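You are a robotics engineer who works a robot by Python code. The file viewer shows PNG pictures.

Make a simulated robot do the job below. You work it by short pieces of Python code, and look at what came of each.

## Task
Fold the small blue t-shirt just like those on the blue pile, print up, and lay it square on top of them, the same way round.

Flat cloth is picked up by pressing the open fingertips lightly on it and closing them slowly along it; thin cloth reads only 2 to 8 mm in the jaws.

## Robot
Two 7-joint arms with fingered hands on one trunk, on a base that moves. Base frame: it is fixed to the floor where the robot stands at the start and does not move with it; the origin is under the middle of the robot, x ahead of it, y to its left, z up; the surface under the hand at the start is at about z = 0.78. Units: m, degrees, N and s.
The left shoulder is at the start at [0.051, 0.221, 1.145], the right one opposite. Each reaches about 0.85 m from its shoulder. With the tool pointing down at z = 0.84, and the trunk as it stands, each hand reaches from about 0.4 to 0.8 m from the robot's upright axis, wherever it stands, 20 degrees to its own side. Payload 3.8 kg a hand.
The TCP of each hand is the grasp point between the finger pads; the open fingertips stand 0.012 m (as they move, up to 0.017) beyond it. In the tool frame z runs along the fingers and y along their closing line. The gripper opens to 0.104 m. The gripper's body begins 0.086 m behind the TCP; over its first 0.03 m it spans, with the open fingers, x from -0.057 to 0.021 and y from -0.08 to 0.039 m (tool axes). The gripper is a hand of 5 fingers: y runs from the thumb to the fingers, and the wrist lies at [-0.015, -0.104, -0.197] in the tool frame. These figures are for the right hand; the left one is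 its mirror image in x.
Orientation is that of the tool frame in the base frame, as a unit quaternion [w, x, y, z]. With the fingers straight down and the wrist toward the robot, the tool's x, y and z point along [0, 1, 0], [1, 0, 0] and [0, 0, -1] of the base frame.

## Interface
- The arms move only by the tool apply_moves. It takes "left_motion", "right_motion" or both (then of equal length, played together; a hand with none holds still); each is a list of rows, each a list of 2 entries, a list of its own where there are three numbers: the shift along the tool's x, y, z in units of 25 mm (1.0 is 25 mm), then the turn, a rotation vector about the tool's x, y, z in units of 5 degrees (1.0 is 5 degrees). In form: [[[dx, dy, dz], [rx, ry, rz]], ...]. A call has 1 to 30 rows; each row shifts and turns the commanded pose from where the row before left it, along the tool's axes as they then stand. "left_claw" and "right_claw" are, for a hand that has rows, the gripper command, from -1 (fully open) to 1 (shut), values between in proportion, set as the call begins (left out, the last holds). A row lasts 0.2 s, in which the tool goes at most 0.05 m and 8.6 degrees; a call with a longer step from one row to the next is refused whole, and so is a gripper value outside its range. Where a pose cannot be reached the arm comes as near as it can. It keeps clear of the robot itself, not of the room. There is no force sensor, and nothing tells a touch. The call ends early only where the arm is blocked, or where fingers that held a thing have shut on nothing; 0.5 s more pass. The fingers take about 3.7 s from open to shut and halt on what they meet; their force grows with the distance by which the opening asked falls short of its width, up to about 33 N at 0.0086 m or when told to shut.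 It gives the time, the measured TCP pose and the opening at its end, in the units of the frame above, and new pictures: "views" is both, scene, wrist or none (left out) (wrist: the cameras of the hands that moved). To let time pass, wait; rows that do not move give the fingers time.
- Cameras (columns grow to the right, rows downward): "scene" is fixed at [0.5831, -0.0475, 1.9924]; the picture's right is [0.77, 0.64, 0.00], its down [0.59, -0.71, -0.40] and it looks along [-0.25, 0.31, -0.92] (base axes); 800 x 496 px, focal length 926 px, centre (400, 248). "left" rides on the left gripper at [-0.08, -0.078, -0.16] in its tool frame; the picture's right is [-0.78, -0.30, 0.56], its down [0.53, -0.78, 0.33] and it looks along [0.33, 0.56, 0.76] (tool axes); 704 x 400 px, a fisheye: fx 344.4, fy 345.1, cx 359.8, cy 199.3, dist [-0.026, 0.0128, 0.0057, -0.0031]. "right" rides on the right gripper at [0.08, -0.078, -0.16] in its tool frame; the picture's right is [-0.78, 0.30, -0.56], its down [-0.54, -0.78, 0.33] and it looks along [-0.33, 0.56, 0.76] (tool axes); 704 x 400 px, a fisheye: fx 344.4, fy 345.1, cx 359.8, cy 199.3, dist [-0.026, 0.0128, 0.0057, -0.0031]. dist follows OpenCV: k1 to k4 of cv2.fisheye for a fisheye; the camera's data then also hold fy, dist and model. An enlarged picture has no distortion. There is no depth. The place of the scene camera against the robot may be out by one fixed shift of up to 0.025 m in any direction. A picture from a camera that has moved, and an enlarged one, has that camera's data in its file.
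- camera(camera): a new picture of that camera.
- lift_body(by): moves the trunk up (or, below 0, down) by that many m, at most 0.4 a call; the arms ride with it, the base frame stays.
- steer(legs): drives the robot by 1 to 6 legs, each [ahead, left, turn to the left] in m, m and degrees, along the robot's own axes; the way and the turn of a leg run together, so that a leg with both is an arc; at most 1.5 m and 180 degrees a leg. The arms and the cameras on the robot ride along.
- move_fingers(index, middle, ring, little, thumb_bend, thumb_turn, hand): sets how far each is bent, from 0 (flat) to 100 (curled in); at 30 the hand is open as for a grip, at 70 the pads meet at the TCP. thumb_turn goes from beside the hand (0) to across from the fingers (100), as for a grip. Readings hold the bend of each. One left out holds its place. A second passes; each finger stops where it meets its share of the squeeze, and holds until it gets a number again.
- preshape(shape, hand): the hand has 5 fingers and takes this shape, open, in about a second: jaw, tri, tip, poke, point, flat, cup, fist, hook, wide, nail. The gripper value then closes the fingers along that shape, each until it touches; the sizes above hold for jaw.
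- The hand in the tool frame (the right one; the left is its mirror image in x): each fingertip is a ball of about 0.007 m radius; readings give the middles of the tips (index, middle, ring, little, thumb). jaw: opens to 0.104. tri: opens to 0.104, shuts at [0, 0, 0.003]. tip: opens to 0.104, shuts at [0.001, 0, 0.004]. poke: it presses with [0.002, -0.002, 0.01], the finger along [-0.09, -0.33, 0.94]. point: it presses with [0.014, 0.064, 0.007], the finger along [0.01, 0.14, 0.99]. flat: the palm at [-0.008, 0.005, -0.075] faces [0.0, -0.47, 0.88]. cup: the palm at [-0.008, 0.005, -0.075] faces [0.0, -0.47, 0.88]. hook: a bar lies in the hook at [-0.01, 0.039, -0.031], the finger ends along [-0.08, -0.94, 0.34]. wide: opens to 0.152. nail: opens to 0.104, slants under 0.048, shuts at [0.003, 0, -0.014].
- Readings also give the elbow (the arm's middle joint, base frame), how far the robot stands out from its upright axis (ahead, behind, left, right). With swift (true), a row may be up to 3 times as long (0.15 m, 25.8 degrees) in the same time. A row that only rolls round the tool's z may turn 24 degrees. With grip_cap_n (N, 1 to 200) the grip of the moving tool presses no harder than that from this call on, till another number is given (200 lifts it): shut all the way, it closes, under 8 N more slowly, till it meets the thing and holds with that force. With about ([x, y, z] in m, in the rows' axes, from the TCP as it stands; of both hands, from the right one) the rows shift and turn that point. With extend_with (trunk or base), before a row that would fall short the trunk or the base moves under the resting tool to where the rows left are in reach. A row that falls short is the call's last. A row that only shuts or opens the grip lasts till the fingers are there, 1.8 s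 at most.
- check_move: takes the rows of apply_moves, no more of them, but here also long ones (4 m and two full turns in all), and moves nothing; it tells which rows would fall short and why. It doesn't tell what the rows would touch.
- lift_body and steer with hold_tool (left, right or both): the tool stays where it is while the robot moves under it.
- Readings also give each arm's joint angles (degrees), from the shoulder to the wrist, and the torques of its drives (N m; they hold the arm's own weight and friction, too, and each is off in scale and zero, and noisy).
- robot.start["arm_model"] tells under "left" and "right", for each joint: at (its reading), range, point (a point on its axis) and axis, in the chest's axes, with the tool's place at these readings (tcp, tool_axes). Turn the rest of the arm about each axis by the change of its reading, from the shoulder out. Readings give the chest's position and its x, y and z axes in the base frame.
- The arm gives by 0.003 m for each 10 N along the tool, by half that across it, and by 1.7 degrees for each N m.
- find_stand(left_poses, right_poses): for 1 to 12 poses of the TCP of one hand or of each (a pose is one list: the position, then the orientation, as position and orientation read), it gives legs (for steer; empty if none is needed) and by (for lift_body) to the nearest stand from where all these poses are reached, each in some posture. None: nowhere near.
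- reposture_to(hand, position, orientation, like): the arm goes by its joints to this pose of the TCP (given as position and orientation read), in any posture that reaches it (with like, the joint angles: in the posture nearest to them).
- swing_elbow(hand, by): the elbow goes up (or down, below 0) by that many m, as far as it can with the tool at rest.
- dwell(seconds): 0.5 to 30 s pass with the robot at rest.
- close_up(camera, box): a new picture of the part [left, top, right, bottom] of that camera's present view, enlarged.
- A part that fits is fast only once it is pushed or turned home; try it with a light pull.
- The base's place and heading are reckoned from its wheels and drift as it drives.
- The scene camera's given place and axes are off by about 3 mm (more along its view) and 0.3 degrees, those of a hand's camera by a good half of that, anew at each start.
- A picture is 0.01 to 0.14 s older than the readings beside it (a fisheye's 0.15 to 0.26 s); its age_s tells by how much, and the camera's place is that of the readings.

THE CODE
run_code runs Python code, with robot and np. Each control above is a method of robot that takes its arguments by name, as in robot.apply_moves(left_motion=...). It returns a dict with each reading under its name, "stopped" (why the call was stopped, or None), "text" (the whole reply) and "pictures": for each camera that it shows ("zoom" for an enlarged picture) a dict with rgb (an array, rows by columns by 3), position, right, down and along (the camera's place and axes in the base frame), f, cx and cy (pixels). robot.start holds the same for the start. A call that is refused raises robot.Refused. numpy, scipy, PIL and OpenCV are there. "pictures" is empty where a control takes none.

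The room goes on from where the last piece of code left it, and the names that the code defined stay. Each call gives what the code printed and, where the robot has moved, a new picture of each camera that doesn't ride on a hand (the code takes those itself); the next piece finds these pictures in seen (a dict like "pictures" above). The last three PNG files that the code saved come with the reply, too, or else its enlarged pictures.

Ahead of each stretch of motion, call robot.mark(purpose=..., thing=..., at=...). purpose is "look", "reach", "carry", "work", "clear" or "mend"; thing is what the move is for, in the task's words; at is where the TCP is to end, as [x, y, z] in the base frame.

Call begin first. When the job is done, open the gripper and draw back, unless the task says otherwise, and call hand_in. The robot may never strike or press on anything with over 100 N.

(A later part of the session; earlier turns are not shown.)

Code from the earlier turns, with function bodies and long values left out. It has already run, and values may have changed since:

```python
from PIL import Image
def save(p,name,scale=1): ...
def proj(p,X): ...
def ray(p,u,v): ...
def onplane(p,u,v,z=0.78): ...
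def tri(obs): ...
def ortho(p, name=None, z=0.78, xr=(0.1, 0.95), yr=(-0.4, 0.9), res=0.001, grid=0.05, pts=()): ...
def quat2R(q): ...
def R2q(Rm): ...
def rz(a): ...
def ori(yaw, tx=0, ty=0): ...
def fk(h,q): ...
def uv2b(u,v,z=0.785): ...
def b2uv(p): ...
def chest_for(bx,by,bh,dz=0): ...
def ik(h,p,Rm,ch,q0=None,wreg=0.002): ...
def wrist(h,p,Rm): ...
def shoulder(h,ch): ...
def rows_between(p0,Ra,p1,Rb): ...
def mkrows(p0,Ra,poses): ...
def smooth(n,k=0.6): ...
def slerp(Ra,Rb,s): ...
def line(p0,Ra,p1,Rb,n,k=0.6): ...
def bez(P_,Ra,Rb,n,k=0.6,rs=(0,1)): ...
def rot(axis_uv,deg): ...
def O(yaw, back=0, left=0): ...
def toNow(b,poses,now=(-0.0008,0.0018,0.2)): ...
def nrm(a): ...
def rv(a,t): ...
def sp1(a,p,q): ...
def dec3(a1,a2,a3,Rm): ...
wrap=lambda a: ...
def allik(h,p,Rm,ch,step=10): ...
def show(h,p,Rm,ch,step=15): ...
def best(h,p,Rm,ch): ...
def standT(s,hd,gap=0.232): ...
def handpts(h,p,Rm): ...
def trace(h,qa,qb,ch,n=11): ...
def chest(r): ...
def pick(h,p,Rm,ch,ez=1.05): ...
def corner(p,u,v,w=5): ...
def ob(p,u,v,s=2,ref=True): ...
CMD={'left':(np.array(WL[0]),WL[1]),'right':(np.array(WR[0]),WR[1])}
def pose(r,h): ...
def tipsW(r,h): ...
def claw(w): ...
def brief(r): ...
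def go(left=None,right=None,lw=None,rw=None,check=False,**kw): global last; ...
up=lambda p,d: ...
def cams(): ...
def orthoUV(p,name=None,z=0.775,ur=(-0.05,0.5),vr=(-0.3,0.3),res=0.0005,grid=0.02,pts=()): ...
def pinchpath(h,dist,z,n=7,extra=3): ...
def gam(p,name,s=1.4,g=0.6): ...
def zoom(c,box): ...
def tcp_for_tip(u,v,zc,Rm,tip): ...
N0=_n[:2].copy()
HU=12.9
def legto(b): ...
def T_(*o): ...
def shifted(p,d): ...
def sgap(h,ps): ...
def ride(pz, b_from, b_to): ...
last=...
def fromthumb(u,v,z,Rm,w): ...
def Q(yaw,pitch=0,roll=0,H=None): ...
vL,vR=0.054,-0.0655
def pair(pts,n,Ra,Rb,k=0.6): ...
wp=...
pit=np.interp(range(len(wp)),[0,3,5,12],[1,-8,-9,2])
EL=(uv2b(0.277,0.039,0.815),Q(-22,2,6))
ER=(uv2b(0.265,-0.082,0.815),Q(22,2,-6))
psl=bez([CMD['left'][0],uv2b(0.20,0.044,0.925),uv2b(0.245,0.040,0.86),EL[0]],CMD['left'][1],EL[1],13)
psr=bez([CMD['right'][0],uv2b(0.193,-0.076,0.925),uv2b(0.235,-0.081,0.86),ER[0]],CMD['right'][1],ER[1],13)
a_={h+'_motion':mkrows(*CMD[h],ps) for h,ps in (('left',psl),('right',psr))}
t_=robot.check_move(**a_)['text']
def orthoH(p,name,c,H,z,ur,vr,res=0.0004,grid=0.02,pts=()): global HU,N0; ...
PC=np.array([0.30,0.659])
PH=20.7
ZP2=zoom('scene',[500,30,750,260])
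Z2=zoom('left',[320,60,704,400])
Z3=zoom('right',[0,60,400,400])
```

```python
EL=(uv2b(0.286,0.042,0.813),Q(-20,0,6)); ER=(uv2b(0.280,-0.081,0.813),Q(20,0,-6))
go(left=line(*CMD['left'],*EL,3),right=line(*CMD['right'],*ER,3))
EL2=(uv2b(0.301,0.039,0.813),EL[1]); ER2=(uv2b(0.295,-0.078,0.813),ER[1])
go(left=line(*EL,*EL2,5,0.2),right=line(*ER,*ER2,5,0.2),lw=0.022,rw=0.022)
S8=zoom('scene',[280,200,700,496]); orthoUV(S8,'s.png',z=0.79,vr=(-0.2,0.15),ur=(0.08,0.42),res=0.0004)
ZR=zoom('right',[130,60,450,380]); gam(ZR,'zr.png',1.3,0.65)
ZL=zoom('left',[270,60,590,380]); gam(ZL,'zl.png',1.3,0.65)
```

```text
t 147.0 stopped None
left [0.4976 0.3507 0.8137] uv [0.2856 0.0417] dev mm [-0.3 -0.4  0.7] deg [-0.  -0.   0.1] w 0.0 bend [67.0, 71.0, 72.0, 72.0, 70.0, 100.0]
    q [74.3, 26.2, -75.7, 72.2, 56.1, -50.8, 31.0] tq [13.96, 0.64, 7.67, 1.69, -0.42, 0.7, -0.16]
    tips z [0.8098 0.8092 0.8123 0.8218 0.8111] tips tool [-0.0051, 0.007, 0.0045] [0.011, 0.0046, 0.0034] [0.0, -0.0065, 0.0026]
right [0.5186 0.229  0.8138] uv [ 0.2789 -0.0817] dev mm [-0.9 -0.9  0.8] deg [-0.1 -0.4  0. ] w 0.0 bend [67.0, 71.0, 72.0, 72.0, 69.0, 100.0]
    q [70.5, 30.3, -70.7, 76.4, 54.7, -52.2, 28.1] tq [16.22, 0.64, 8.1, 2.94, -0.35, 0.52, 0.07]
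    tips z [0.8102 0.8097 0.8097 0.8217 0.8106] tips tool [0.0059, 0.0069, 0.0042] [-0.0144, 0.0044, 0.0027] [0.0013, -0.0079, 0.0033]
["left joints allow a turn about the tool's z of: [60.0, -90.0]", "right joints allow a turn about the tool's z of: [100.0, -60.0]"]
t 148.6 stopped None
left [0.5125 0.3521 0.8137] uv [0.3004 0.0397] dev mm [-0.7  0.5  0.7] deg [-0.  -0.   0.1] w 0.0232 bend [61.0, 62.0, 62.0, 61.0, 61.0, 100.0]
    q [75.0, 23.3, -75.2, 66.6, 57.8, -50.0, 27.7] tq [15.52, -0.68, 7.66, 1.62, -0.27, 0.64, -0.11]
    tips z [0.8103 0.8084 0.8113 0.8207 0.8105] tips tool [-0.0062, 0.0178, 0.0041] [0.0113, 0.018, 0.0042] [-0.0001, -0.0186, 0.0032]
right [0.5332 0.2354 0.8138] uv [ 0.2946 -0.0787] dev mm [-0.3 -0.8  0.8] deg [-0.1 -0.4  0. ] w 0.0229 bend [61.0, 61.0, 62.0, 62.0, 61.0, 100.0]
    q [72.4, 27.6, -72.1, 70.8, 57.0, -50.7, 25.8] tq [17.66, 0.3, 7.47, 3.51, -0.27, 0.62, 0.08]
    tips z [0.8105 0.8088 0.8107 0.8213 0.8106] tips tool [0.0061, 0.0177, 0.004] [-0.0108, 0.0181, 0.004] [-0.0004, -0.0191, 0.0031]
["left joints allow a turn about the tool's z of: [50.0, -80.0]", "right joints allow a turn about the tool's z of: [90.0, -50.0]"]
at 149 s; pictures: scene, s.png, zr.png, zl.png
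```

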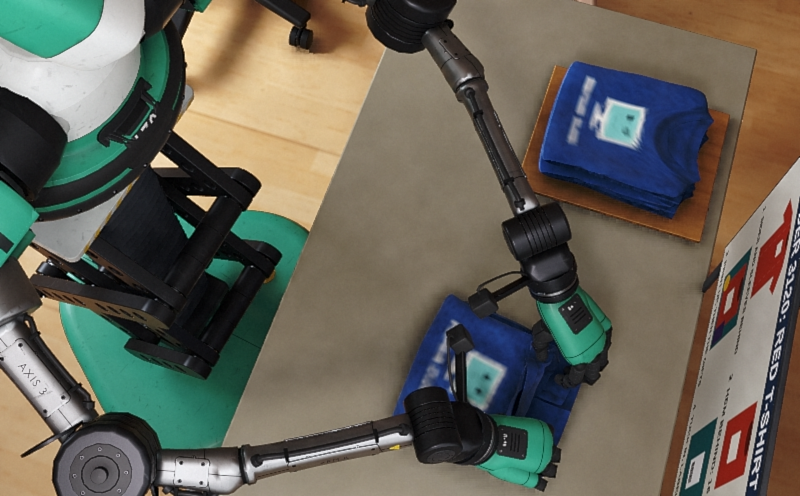

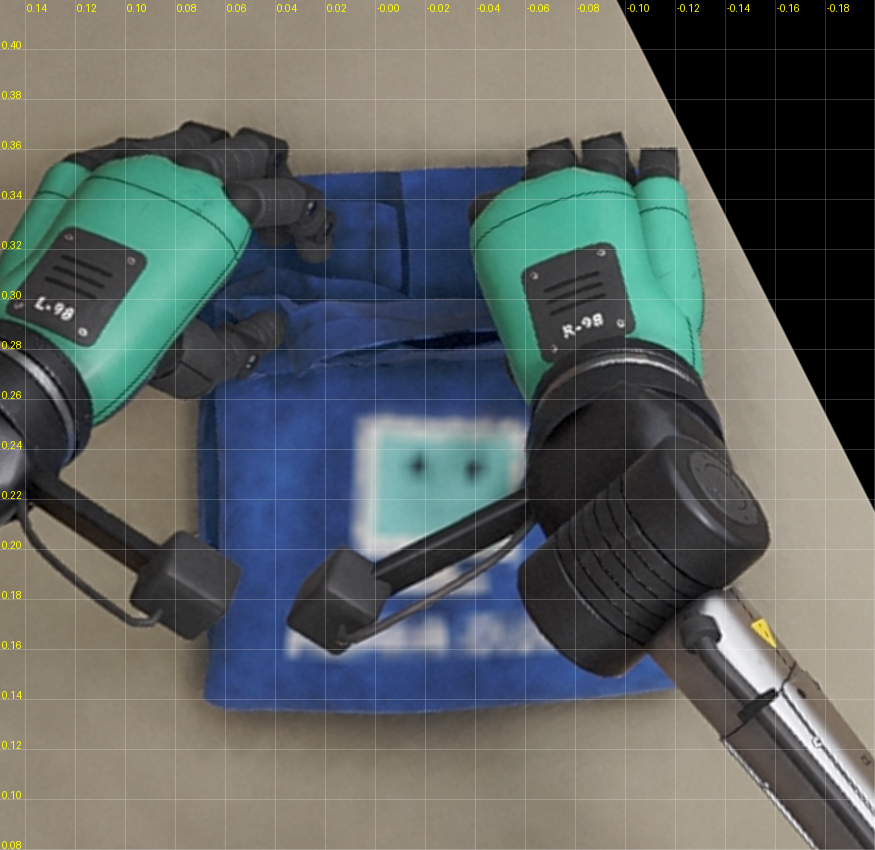

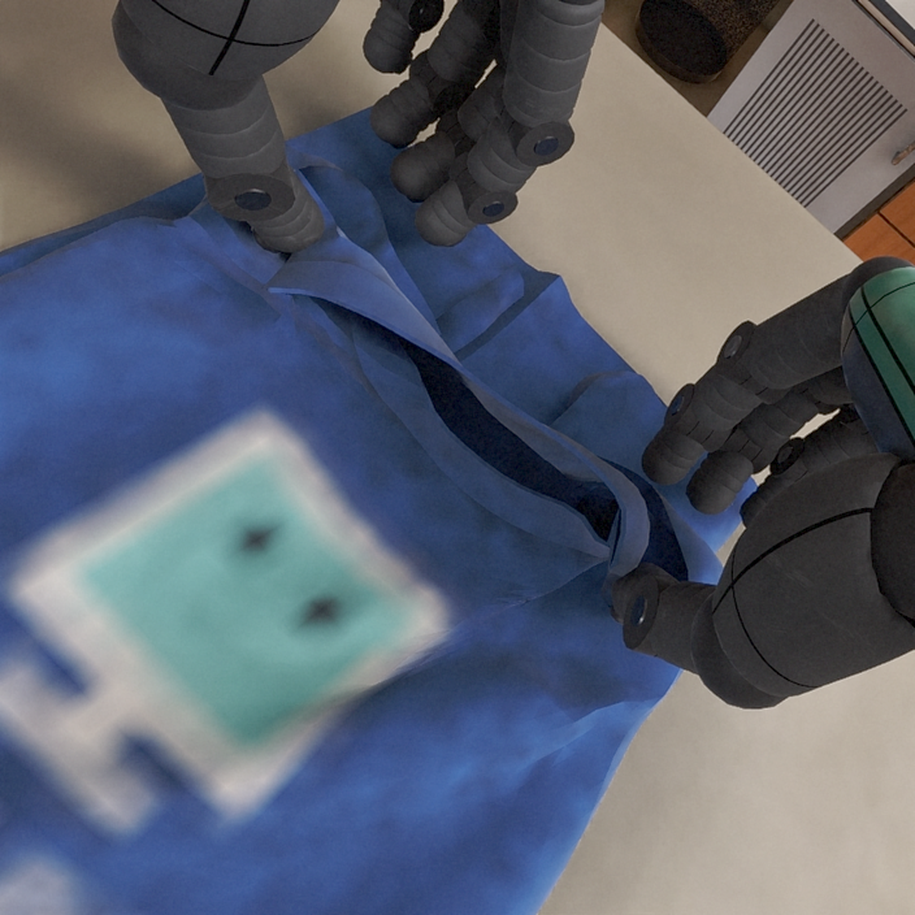

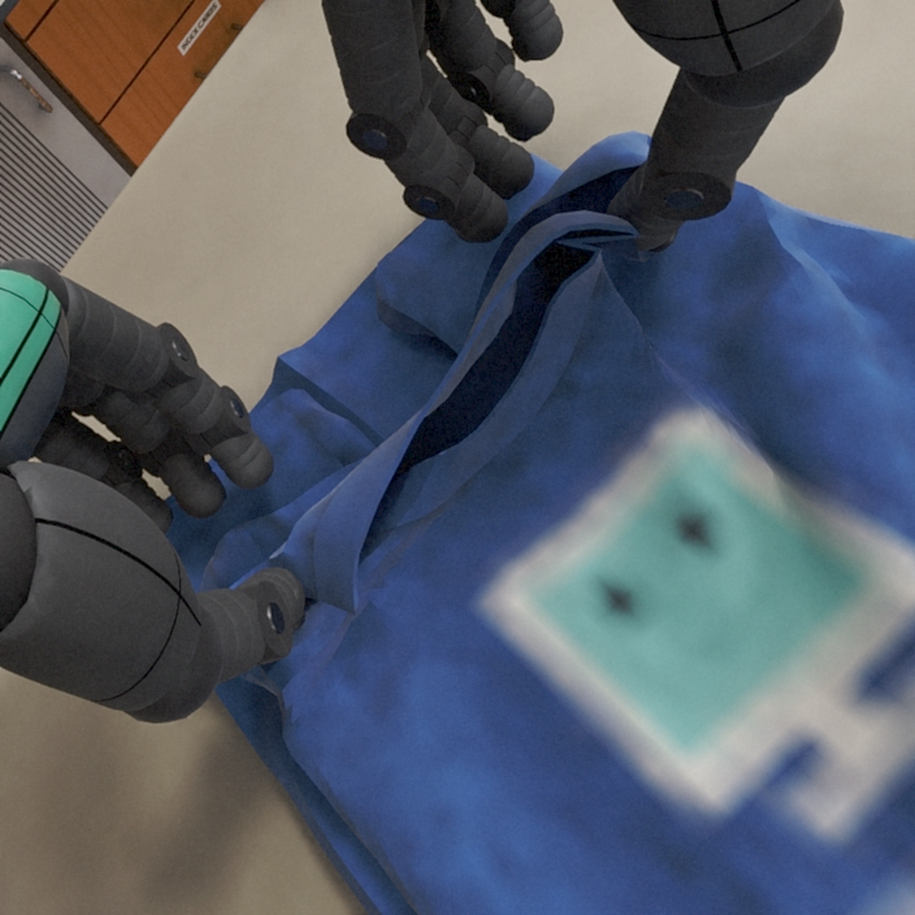

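```python
WL=(uv2b(0.358,0.033,0.832),Q(-20,9,7)); WR=(uv2b(0.352,-0.075,0.832),Q(20,9,-7))
psl=bez([CMD['left'][0],uv2b(0.335,0.032,0.812),uv2b(0.356,0.032,0.812),WL[0]],CMD['left'][1],WL[1],8,0.4)
psr=bez([CMD['right'][0],uv2b(0.329,-0.074,0.812),uv2b(0.350,-0.074,0.812),WR[0]],CMD['right'][1],WR[1],8,0.4)
a_={h+'_motion':mkrows(*CMD[h],ps) for h,ps in (('left',psl),('right',psr))}
t_=robot.check_move(**a_)['text']; print(t_[:300])
if 'every row is in reach' in t_:
    robot.mark(purpose='work',thing='collar of the blue t-shirt',at=list(map(float,WL[0])))
    go(left=psl,right=psr)
    S8=zoom('scene',[280,200,700,496]); orthoUV(S8,'s.png',z=0.79,vr=(-0.2,0.15),ur=(0.08,0.42),res=0.0004)
    ZR=zoom('right',[110,80,450,400]); gam(ZR,'zr.png',1.3,0.65)
    ZL=zoom('left',[270,80,610,400]); gam(ZL,'zl.png',1.3,0.65)
```

```text
every row is in reach
left fingertips at the last pose, as now bent (base frame): [[0.587, 0.35, 0.833], [0.589, 0.367, 0.831], [0.591, 0.384, 0.833], [0.593, 0.399, 0.843], [0.551, 0.36, 0.827]]
right fingertips at the last pose, as now bent (base frame): [[0.6, 0.267, 0.833], [0.609, 0.253, 0.831]
t 150.9 stopped None
left [0.5693 0.3589 0.8329] uv [0.3573 0.0336] dev mm [-0.8  0.5  0.9] deg [ 0.   0.  -0.1] w 0.0232 bend [61.0, 62.0, 62.0, 61.0, 61.0, 100.0]
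    q [75.6, 17.6, -71.9, 54.4, 58.7, -40.0, 20.2] tq [16.33, -0.26, 6.48, 2.35, -0.3, 0.87, -0.09]
    tips z [0.8324 0.8302 0.8327 0.8421 0.8269] tips tool [-0.0062, 0.0178, 0.0041] [0.0113, 0.018, 0.0042] [-0.0001, -0.0186, 0.0032]
right [0.5877 0.2511 0.8326] uv [ 0.3512 -0.0756] dev mm [-0.7 -0.7  0.6] deg [-0.2  0.1 -0.1] w 0.0229 bend [61.0, 61.0, 62.0, 62.0, 61.0, 100.0]
    q [73.4, 22.2, -68.8, 59.0, 58.2, -41.3, 18.7] tq [18.84, -1.09, 7.5, 2.89, -0.05, 0.78, 0.03]
    tips z [0.8321 0.8301 0.8318 0.8421 0.8266] tips tool [0.0061, 0.0177, 0.004] [-0.0108, 0.0181, 0.004] [-0.0004, -0.0191, 0.0031]
["left joints allow a turn about the tool's z of: [30.0, -70.0]", "right joints allow a turn about the tool's z of: [80.0, -40.0]"]
at 151 s; pictures: scene, s.png, zr.png, zl.png
```

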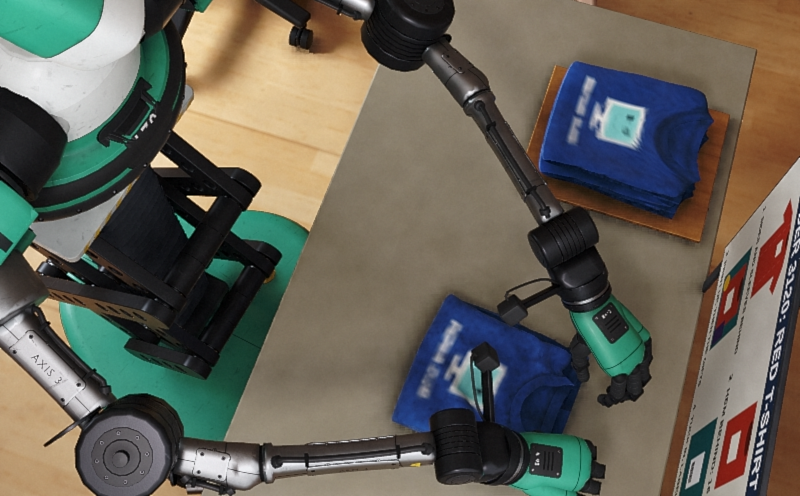

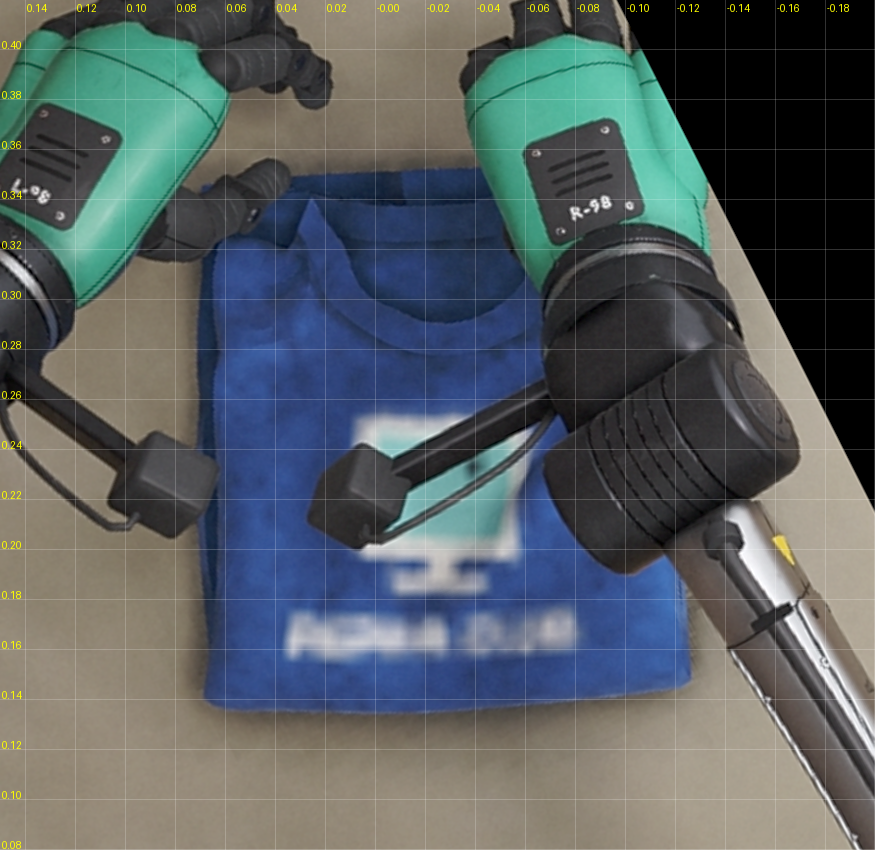

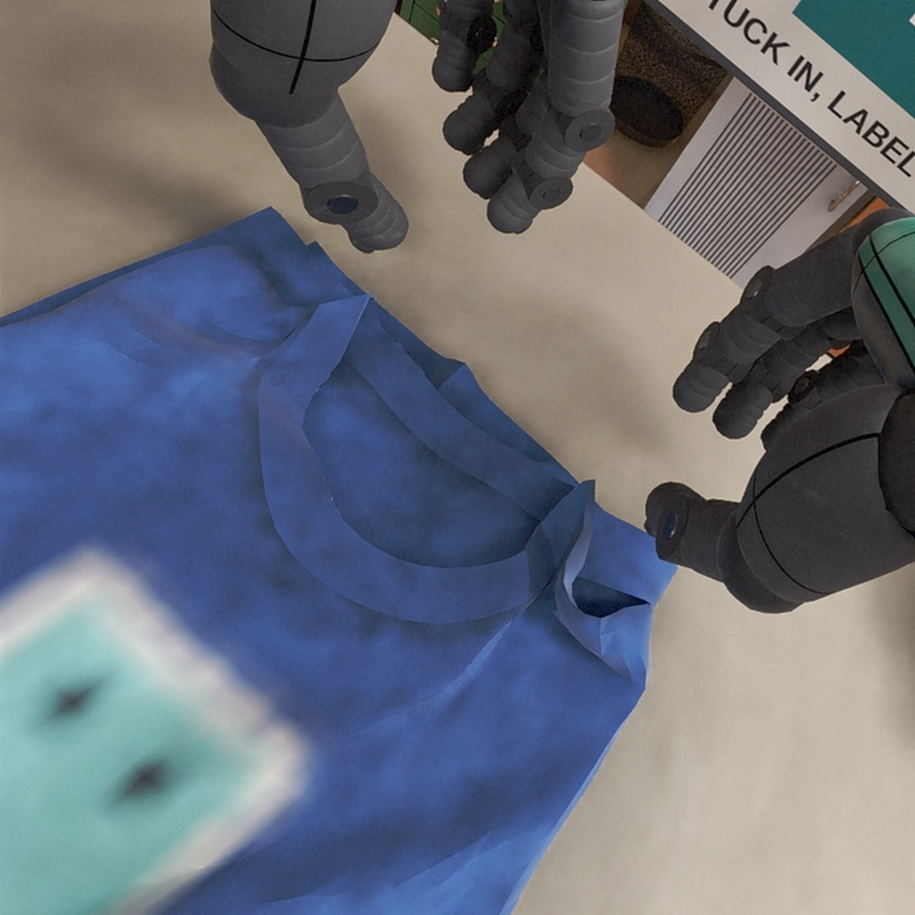

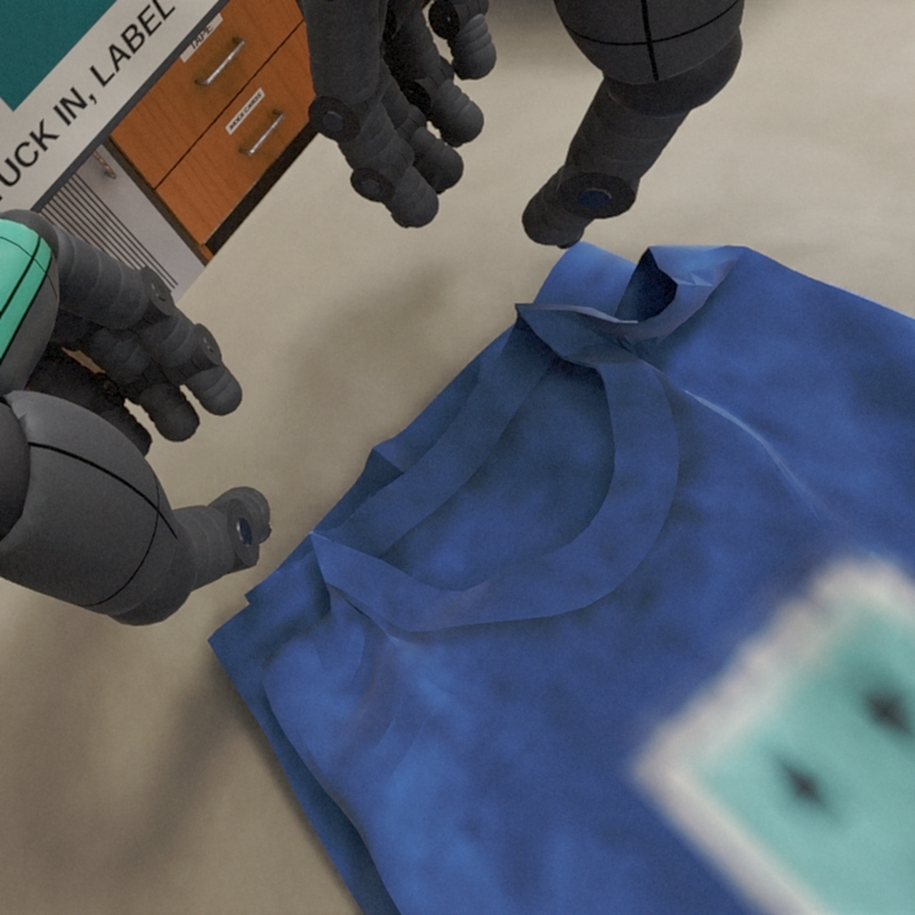

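```python
Z1=zoom('left',[430,130,590,260]); gam(Z1,'z1.png',1.3,0.6)
a1=orthoUV(ZL,'ol.png',z=0.79,ur=(0.23,0.39),vr=(-0.15,0.10),res=0.00025,grid=0.01)
b1=orthoUV(ZR,'or.png',z=0.79,ur=(0.23,0.39),vr=(-0.15,0.10),res=0.00025,grid=0.01)
def T2(a,b,s=1.3):
    X,e=tri([(ZL,a[0]/s,a[1]/s),(ZR,b[0]/s,b[1]/s)]); return np.round(b2uv(X),4),round(X[2],4),round(e[0]*1000,1)
print('neckL',T2((312,531),(372,296))); print('neckR',T2((516,305),(594,481))); print('hemL',T2((208,640),(272,208)));print('curl',T2((648,248),(650,603))); print('hemR',T2((580,243),(678,565)))
print('print TL',T2((630,768),(92,545)),'TR',T2((868,560),(310,760)))
```

```text
neckL (array([0.3453, 0.0333]), np.float64(0.7797), 1.9)
neckR (array([ 0.3441, -0.063 ]), np.float64(0.7957), 1.6)
hemL (array([0.3533, 0.0895]), np.float64(0.7597), 2.0)
curl (array([ 0.33  , -0.1014]), np.float64(0.7909), 1.4)
hemR (array([ 0.3622, -0.1089]), np.float64(0.762), 1.6)
print TL (array([0.2504, 0.0123]), np.float64(0.7825), 1.3) TR (array([ 0.2487, -0.0583]), np.float64(0.7828), 0.1)
at 151 s; pictures: z1.png, ol.png, or.png
```

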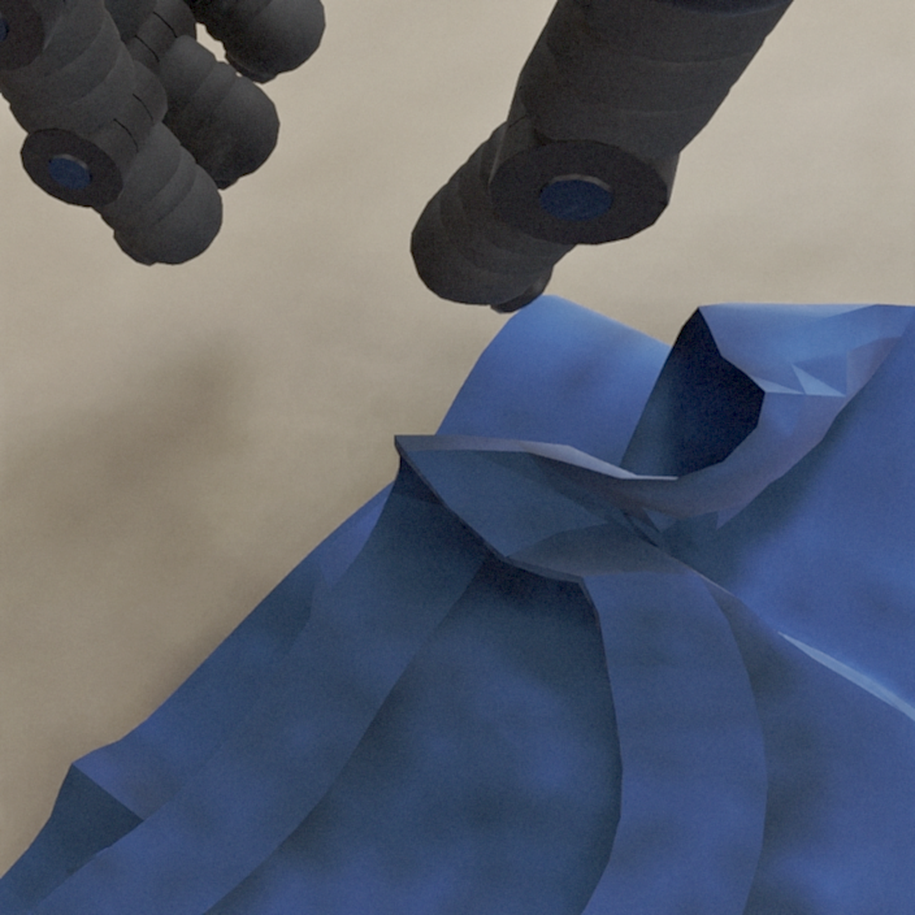

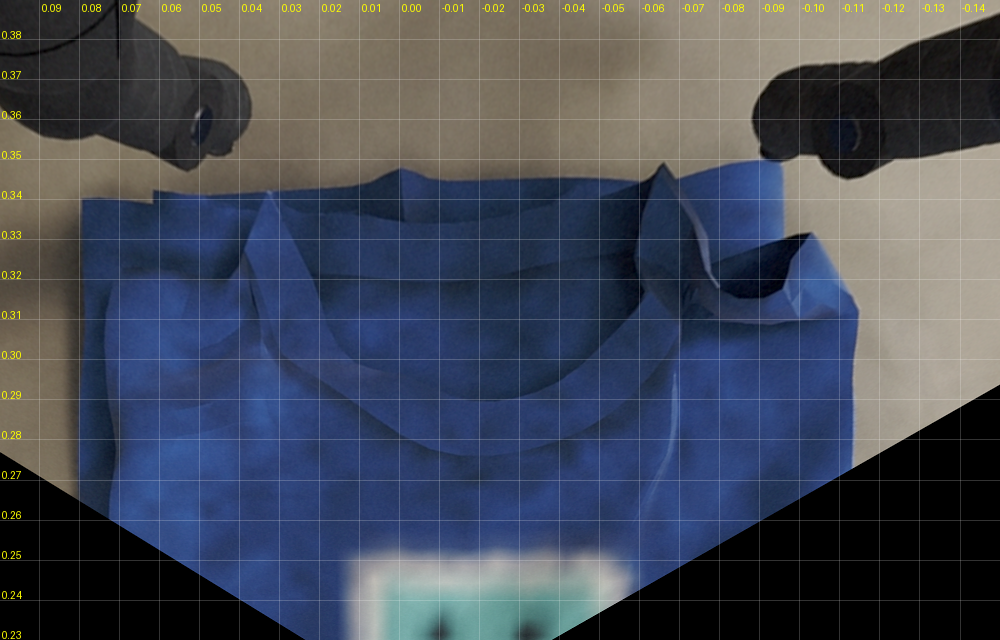

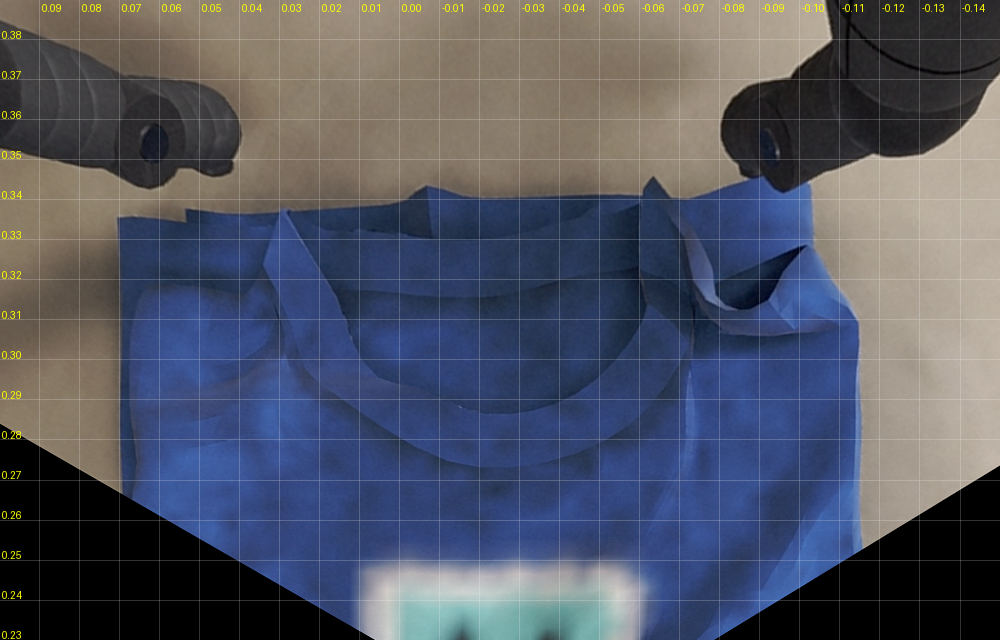

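```python
def frommid(h,u,v,z,Rm,w):
    t=np.array([0.011 if h=='left' else -0.011,w/2+0.0072,0.004]); p=uv2b(u,v,z)-Rm@t; p[2]=z; return p
RL=Q(-7,-2.5,6); RR=Q(13,-2.5,-6)
GL=(frommid('left',0.3345,0.068,0.7915,RL,0.046),RL); GR=(frommid('right',0.339,-0.094,0.7915,RR,0.046),RR)
for h,G in (('left',GL),('right',GR)):
    sx=1 if h=='left' else -1
    print(h,np.round(b2uv(G[0]),4),[np.round(b2uv(G[0]+G[1]@np.array(t)),4) for t in ([-0.006*sx,0.03,0.004],[0.011*sx,0.03,0.004],[0.028*sx,0.03,0],[0,-0.0305,0.0035])])
def appr(h,G):
    p,Ra=CMD[h]; top=up(G[0],0.04)
    return bez([p,up(p,0.018),up(G[0],0.07),top],Ra,G[1],6,0.3)+line(top,G[1],G[0],G[1],4,0.3)
psl,psr=appr('left',GL),appr('right',GR)
def chk(psl,psr):
    a_={h+'_motion':mkrows(*CMD[h],ps) for h,ps in (('left',psl),('right',psr)) if ps is not None}
    t_=robot.check_move(**a_)['text']; print('\n'.join(l for l in t_.split('\n') if 'fingertips' not in l)); return 'every row is in reach' in t_
if chk(psl,psr):
    robot.mark(purpose='reach',thing='folded blue t-shirt',at=list(map(float,GL[0])))
    go(left=psl,right=psr,lw=0.046,rw=0.046)
    for h in ('left','right'): print(h,[np.round(b2uv(t),4) for t in tipsW(last,h)])
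    Z1=zoom('left',[390,70,590,270]); Z2=zoom('right',[130,70,330,270]); gam(Z1,'z1.png',1.2,0.6); gam(Z2,'z2.png',1.2,0.6)
    ZL=zoom('left',[270,130,530,380]); gam(ZL,'zl.png',1.2,0.6)
```

```text
left [0.3035 0.0613] [array([0.3323, 0.0512]), array([0.3343, 0.068 ]), array([0.3365, 0.0852]), array([0.273 , 0.0647])]
right [ 0.3074 -0.0906] [array([ 0.335 , -0.0776]), array([ 0.3388, -0.094 ]), array([ 0.3428, -0.1109]), array([ 0.2775, -0.0972])]
every row is in reach
t 153.4 stopped None
left [0.51   0.3739 0.7951] uv [0.3029 0.0615] dev mm [-0.6  0.1  3.6] deg [-0.  -0.4 -0.4] w 0.0456 bend [52.0, 53.0, 53.0, 52.0, 53.0, 100.0]
    q [73.7, 23.1, -75.6, 65.9, 50.0, -53.3, 42.4] tq [11.61, -0.49, 5.43, 1.56, -0.18, 0.28, -0.1]
    tips z [0.7911 0.7896 0.7909 0.8017 0.7936] tips tool [-0.0062, 0.03, 0.0036] [0.0114, 0.0303, 0.0032] [-0.0002, -0.0306, 0.0026]
right [0.5481 0.2268 0.7941] uv [ 0.3072 -0.0904] dev mm [-0.3  0.1  2.6] deg [-0.  -0.4  0.1] w 0.0446 bend [52.0, 52.0, 53.0, 52.0, 53.0, 100.0]
    q [72.4, 24.0, -72.2, 63.6, 54.7, -51.7, 30.1] tq [16.24, -0.79, 6.19, 2.73, -0.26, 0.32, 0.09]
    tips z [0.7895 0.7882 0.7902 0.8005 0.7918] tips tool [0.0054, 0.0297, 0.0041] [-0.011, 0.0292, 0.0037] [0.0003, -0.0311, 0.0035]
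["left joints allow a turn about the tool's z of: [60.0, -70.0]", "right joints allow a turn about the tool's z of: [70.0, -50.0]"]
left [array([0.3316, 0.0511]), array([0.3342, 0.0685]), array([0.3362, 0.0849]), array([0.3401, 0.1003]), array([0.2724, 0.065 ])]
right [array([ 0.3346, -0.078 ]), array([ 0.3378, -0.094 ]), array([ 0.3432, -0.1109]), array([ 0.3499, -0.1262]), array([ 0.2766, -0.0969])]
at 153 s; pictures: scene, z1.png, z2.png, zl.png
```

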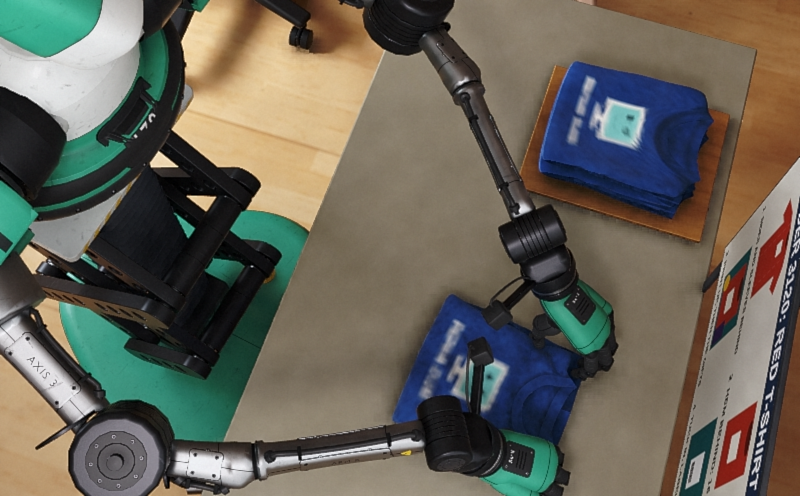

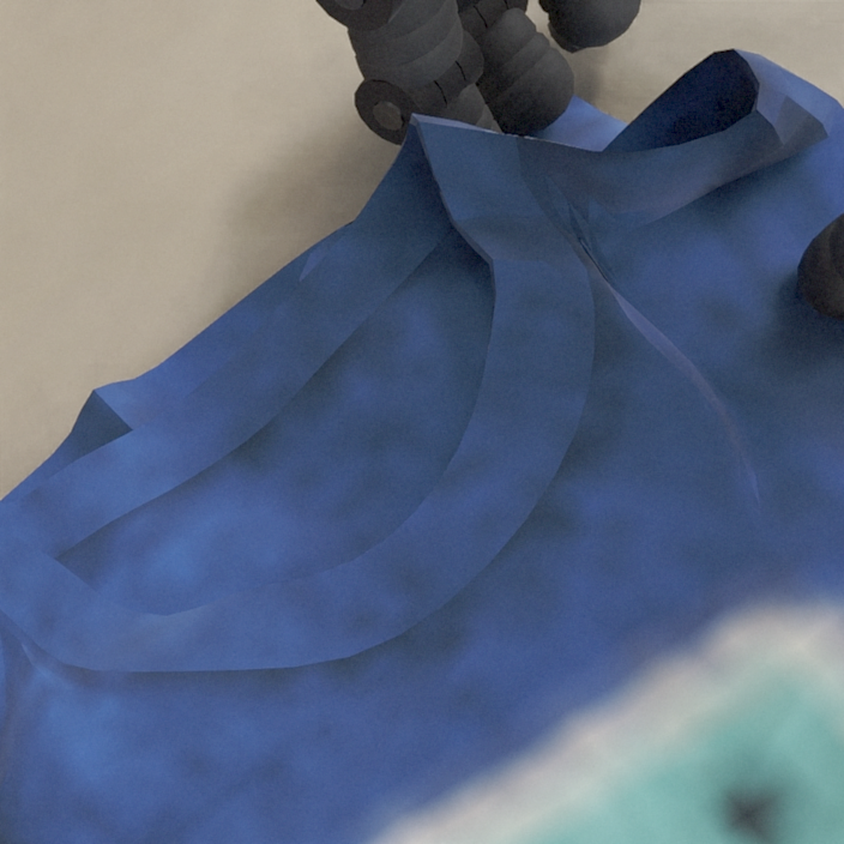

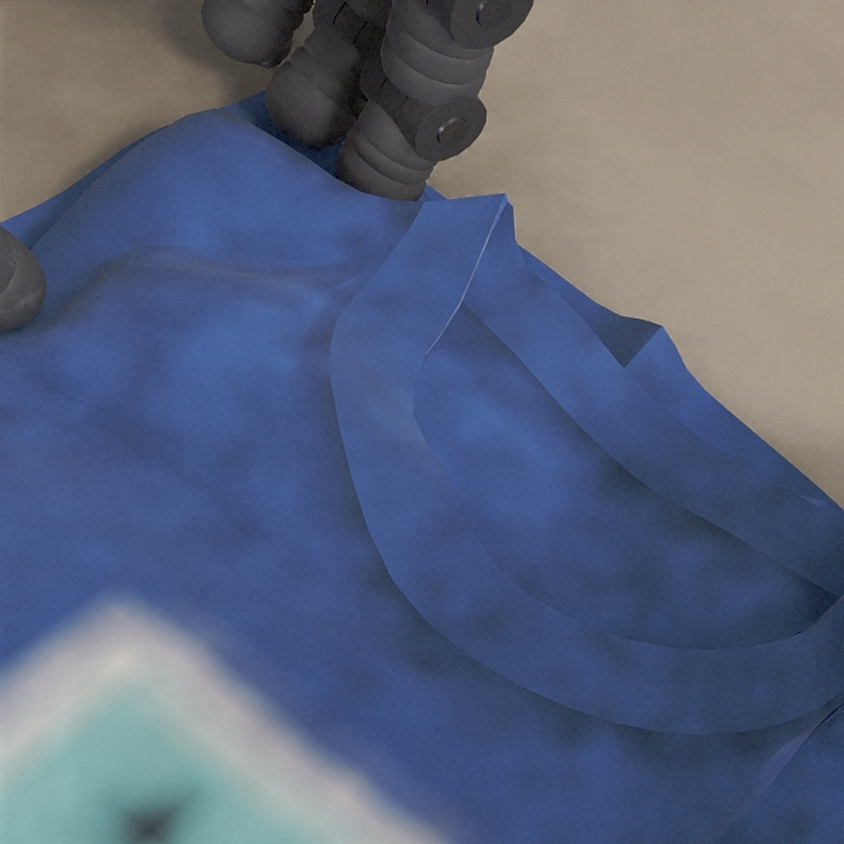

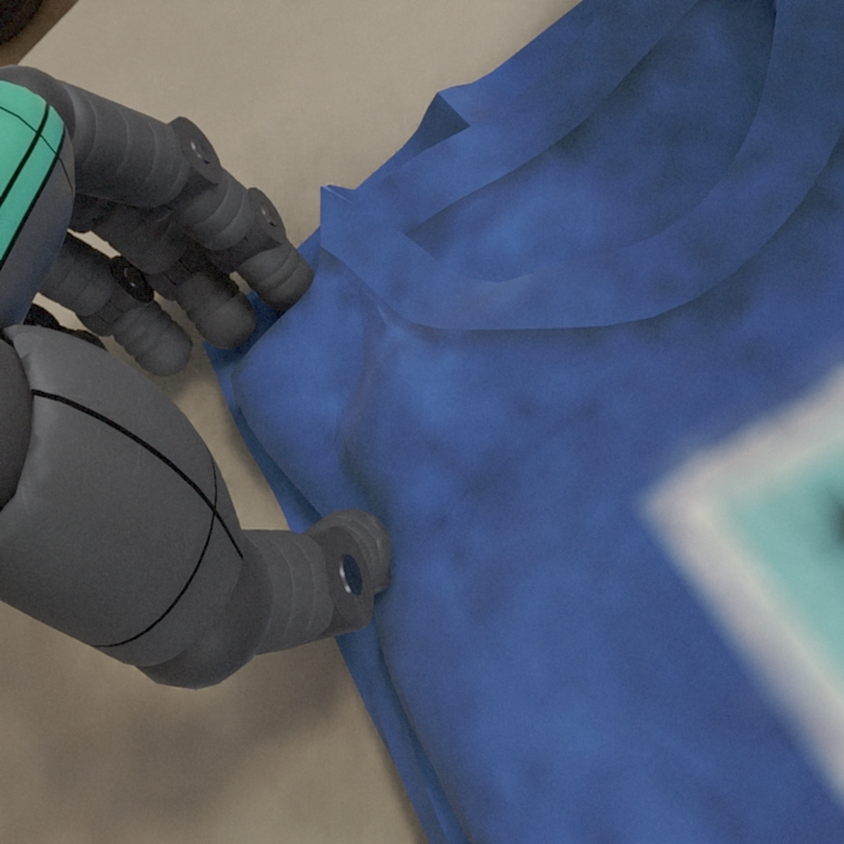

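```python
robot.mark(purpose='reach',thing='folded blue t-shirt',at=list(map(float,GL[0])))
go(left=pinchpath('left',-0.009,0.791,5,0),right=pinchpath('right',-0.009,0.7903,5,0),lw=0.019,rw=0.019)
for h in ('left','right'): print(h,[np.round(b2uv(t),4) for t in tipsW(last,h)])
ZL=zoom('left',[280,150,460,330]); gam(ZL,'zl.png',1.2,0.6)
ZR=zoom('right',[260,150,440,330]); gam(ZR,'zr.png',1.2,0.6)
L,Rr=cams(); Image.fromarray(np.vstack([(255*(p['rgb']/255.)**0.65).astype(np.uint8) for p in (L,Rr)])).resize((1056,1200),Image.LANCZOS).save('b.png')
```

```text
t 154.9 stopped None
left [0.5018 0.3724 0.794 ] uv [0.2945 0.0619] dev mm [ 0.1 -0.5  3. ] deg [-0.2 -0.4 -0.4] w 0.0146 bend [65.0, 66.0, 68.0, 68.0, 66.0, 100.0]
    q [73.0, 24.7, -75.7, 69.1, 48.9, -53.9, 44.2] tq [11.7, 0.36, 5.6, 1.6, -0.17, -0.05, -0.18]
    tips z [0.7898 0.7897 0.7898 0.8005 0.7952] tips tool [-0.0056, 0.015, 0.0043] [0.0107, 0.0128, 0.0027] [-0.0007, -0.0068, -0.0009]
right [0.5406 0.2231 0.7924] uv [ 0.299  -0.0923] dev mm [0.3 0.3 2.1] deg [ 0.1 -0.3  0.1] w 0.0146 bend [66.0, 66.0, 68.0, 68.0, 65.0, 100.0]
    q [71.5, 25.9, -72.3, 67.0, 53.6, -52.0, 31.9] tq [15.91, 0.15, 5.47, 2.29, -0.11, -0.2, -0.09]
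    tips z [0.7893 0.7877 0.7895 0.7989 0.7925] tips tool [0.0061, 0.0141, 0.0032] [-0.011, 0.0126, 0.0031] [0.0025, -0.007, 0.0004]
["left joints allow a turn about the tool's z of: [60.0, -70.0]", "right joints allow a turn about the tool's z of: [80.0, -50.0]"]
left [array([0.3085, 0.0539]), array([0.3084, 0.0705]), array([0.3081, 0.0875]), array([0.3119, 0.1043]), array([0.2878, 0.0622])]
right [array([ 0.3112, -0.0829]), array([ 0.3136, -0.0998]), array([ 0.316, -0.117]), array([ 0.321 , -0.1315]), array([ 0.2916, -0.0915])]
at 156 s; pictures: scene, zl.png, zr.png, b.png
```

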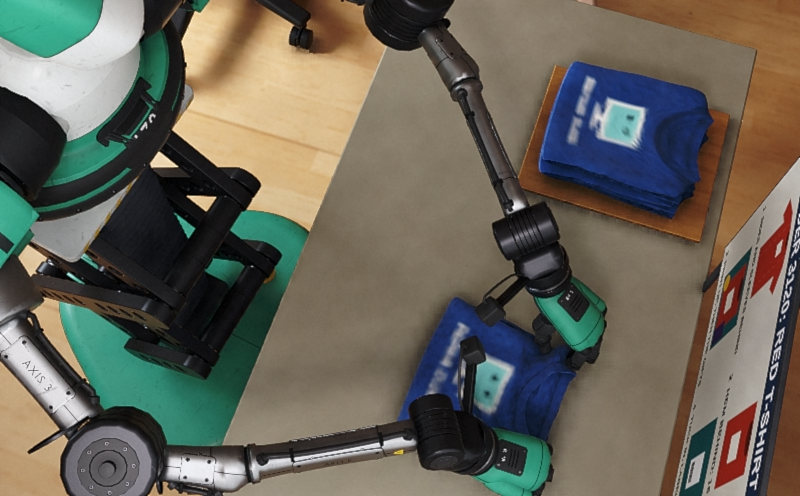

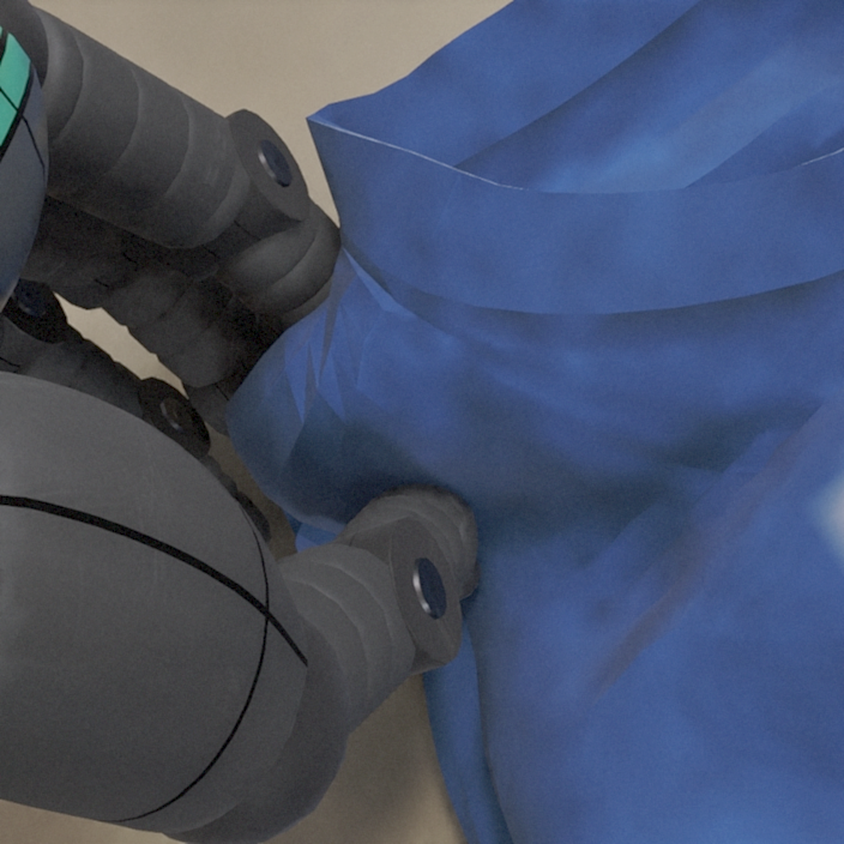

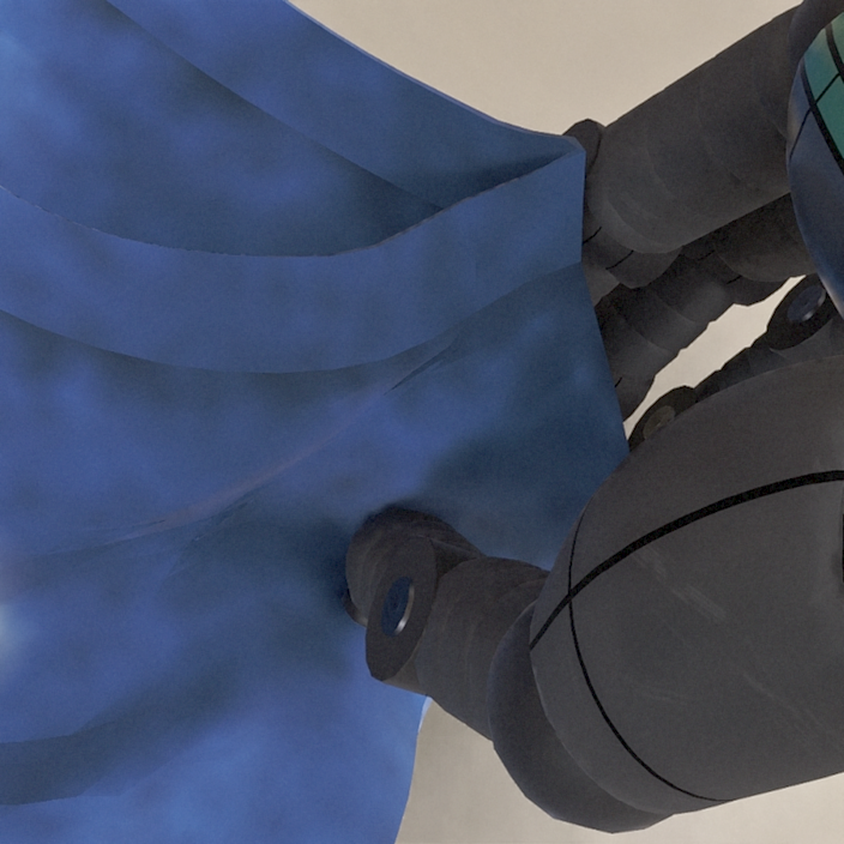

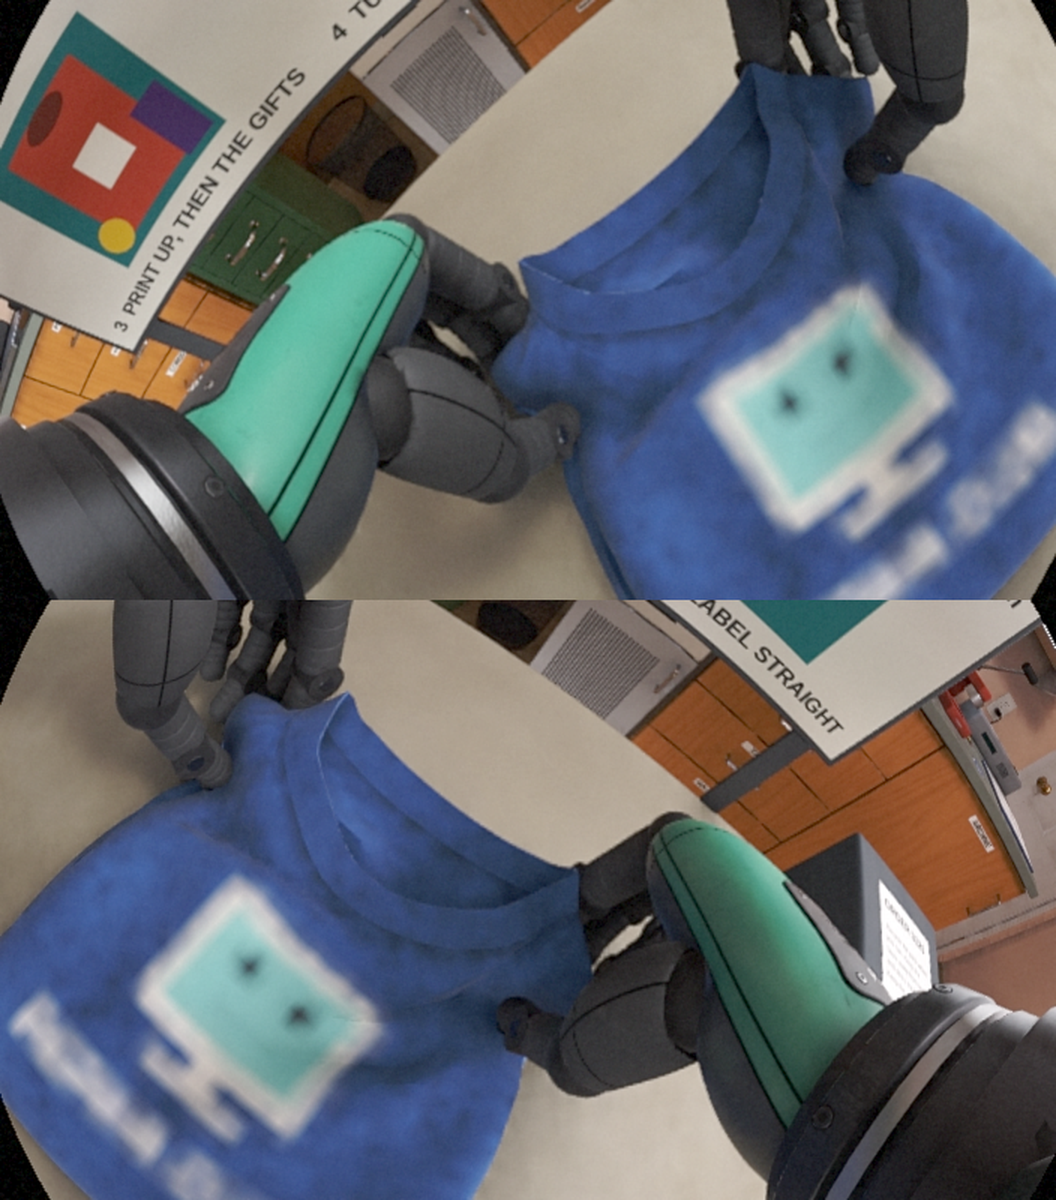

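```python
S8=zoom('scene',[380,280,640,496]); orthoUV(S8,'s0.png',z=0.79,vr=(-0.2,0.15),ur=(0.08,0.42),res=0.0004)
go(left=pinchpath('left',-0.004,0.7915,3,2),right=pinchpath('right',-0.004,0.791,3,2),lw=0.0,rw=0.0)
PL0,PR0=CMD['left'][0].copy(),CMD['right'][0].copy()
uL,vL=b2uv(PL0); uR,vR=b2uv(PR0); print(uL,vL,uR,vR)
RL1=Q(-8,0,7); RR1=Q(13,0,-7)
robot.mark(purpose='carry',thing='folded blue t-shirt',at=[0.445,0.785,0.85])
psl=bez([PL0,up(PL0,0.03),uv2b(uL-0.012,vL,0.85)],CMD['left'][1],RL1,6)
psr=bez([PR0,up(PR0,0.03),uv2b(uR-0.012,vR,0.85)],CMD['right'][1],RR1,6)
go(left=psl,right=psr)
S8=zoom('scene',[380,280,640,496]); gam(S8,'s.png',1.3,0.65)
L,Rr=cams(); Image.fromarray(np.vstack([(255*(p['rgb']/255.)**0.65).astype(np.uint8) for p in (L,Rr)])).resize((1056,1200),Image.LANCZOS).save('b.png')
```

```text
t 157.0 stopped None
left [0.4972 0.3732 0.7943] uv [0.2902 0.0637] dev mm [-0.5  0.7  2.8] deg [-0.2 -0.4 -0.3] w 0.0047 bend [65.0, 70.0, 71.0, 71.0, 68.0, 100.0]
    q [73.4, 25.7, -77.0, 70.6, 49.1, -53.6, 45.4] tq [11.6, -0.25, 5.64, 1.63, -0.14, 0.19, -0.11]
    tips z [0.7904 0.7896 0.7911 0.8012 0.7937] tips tool [-0.0056, 0.0131, 0.0041] [0.0112, 0.0081, 0.0032] [-0.0028, -0.0053, 0.0011]
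right [0.5368 0.221  0.7933] uv [ 0.2949 -0.0935] dev mm [ 0.1 -0.   2.3] deg [ 0.1 -0.3  0.1] w 0.0043 bend [65.0, 68.0, 71.0, 71.0, 68.0, 100.0]
    q [71.2, 26.7, -72.3, 68.4, 53.3, -52.3, 32.6] tq [15.14, -0.42, 5.74, 2.48, -0.12, 0.14, 0.0]
    tips z [0.7877 0.7879 0.7904 0.8008 0.7932] tips tool [0.0059, 0.0114, 0.0058] [-0.0117, 0.0096, 0.0038] [0.0003, -0.0063, 0.0004]
["left joints allow a turn about the tool's z of: [60.0, -70.0]", "right joints allow a turn about the tool's z of: [80.0, -60.0]"]
0.2905780582620446 0.06289150937105523 0.29478468457945284 -0.09351058729083069
t 159.6 stopped None
left [0.4852 0.3703 0.8504] uv [0.2779 0.0635] dev mm [-0.8  0.5  0.4] deg [ 0.2 -0.   0.2] w 0.0031 bend [64.0, 69.0, 71.0, 71.0, 69.0, 100.0]
    q [75.6, 30.9, -74.2, 81.5, 48.9, -59.3, 48.3] tq [13.99, -0.19, 8.2, 1.62, -0.5, 0.66, -0.13]
    tips z [0.8464 0.8467 0.8482 0.8568 0.8493] tips tool [-0.0073, 0.0129, 0.0049] [0.0096, 0.0088, 0.0026] [-0.0044, -0.0051, 0.0016]
right [0.5246 0.2198 0.851 ] uv [ 0.2827 -0.092 ] dev mm [-0.4  1.5  1. ] deg [-0.  -0.4  0.2] w 0.0003 bend [64.0, 70.0, 71.0, 71.0, 69.0, 100.0]
    q [72.8, 32.1, -69.4, 80.0, 52.5, -57.4, 36.8] tq [17.15, 0.38, 8.17, 3.45, -0.44, 0.66, 0.08]
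    tips z [0.8469 0.8458 0.8485 0.8576 0.8492] tips tool [0.007, 0.0128, 0.005] [-0.012, 0.0082, 0.0038] [0.0019, -0.0069, 0.002]
["left joints allow a turn about the tool's z of: [80.0, -90.0]", "right joints allow a turn about the tool's z of: [100.0, -70.0]"]
at 160 s; pictures: scene, s0.png, s.png, b.png
```

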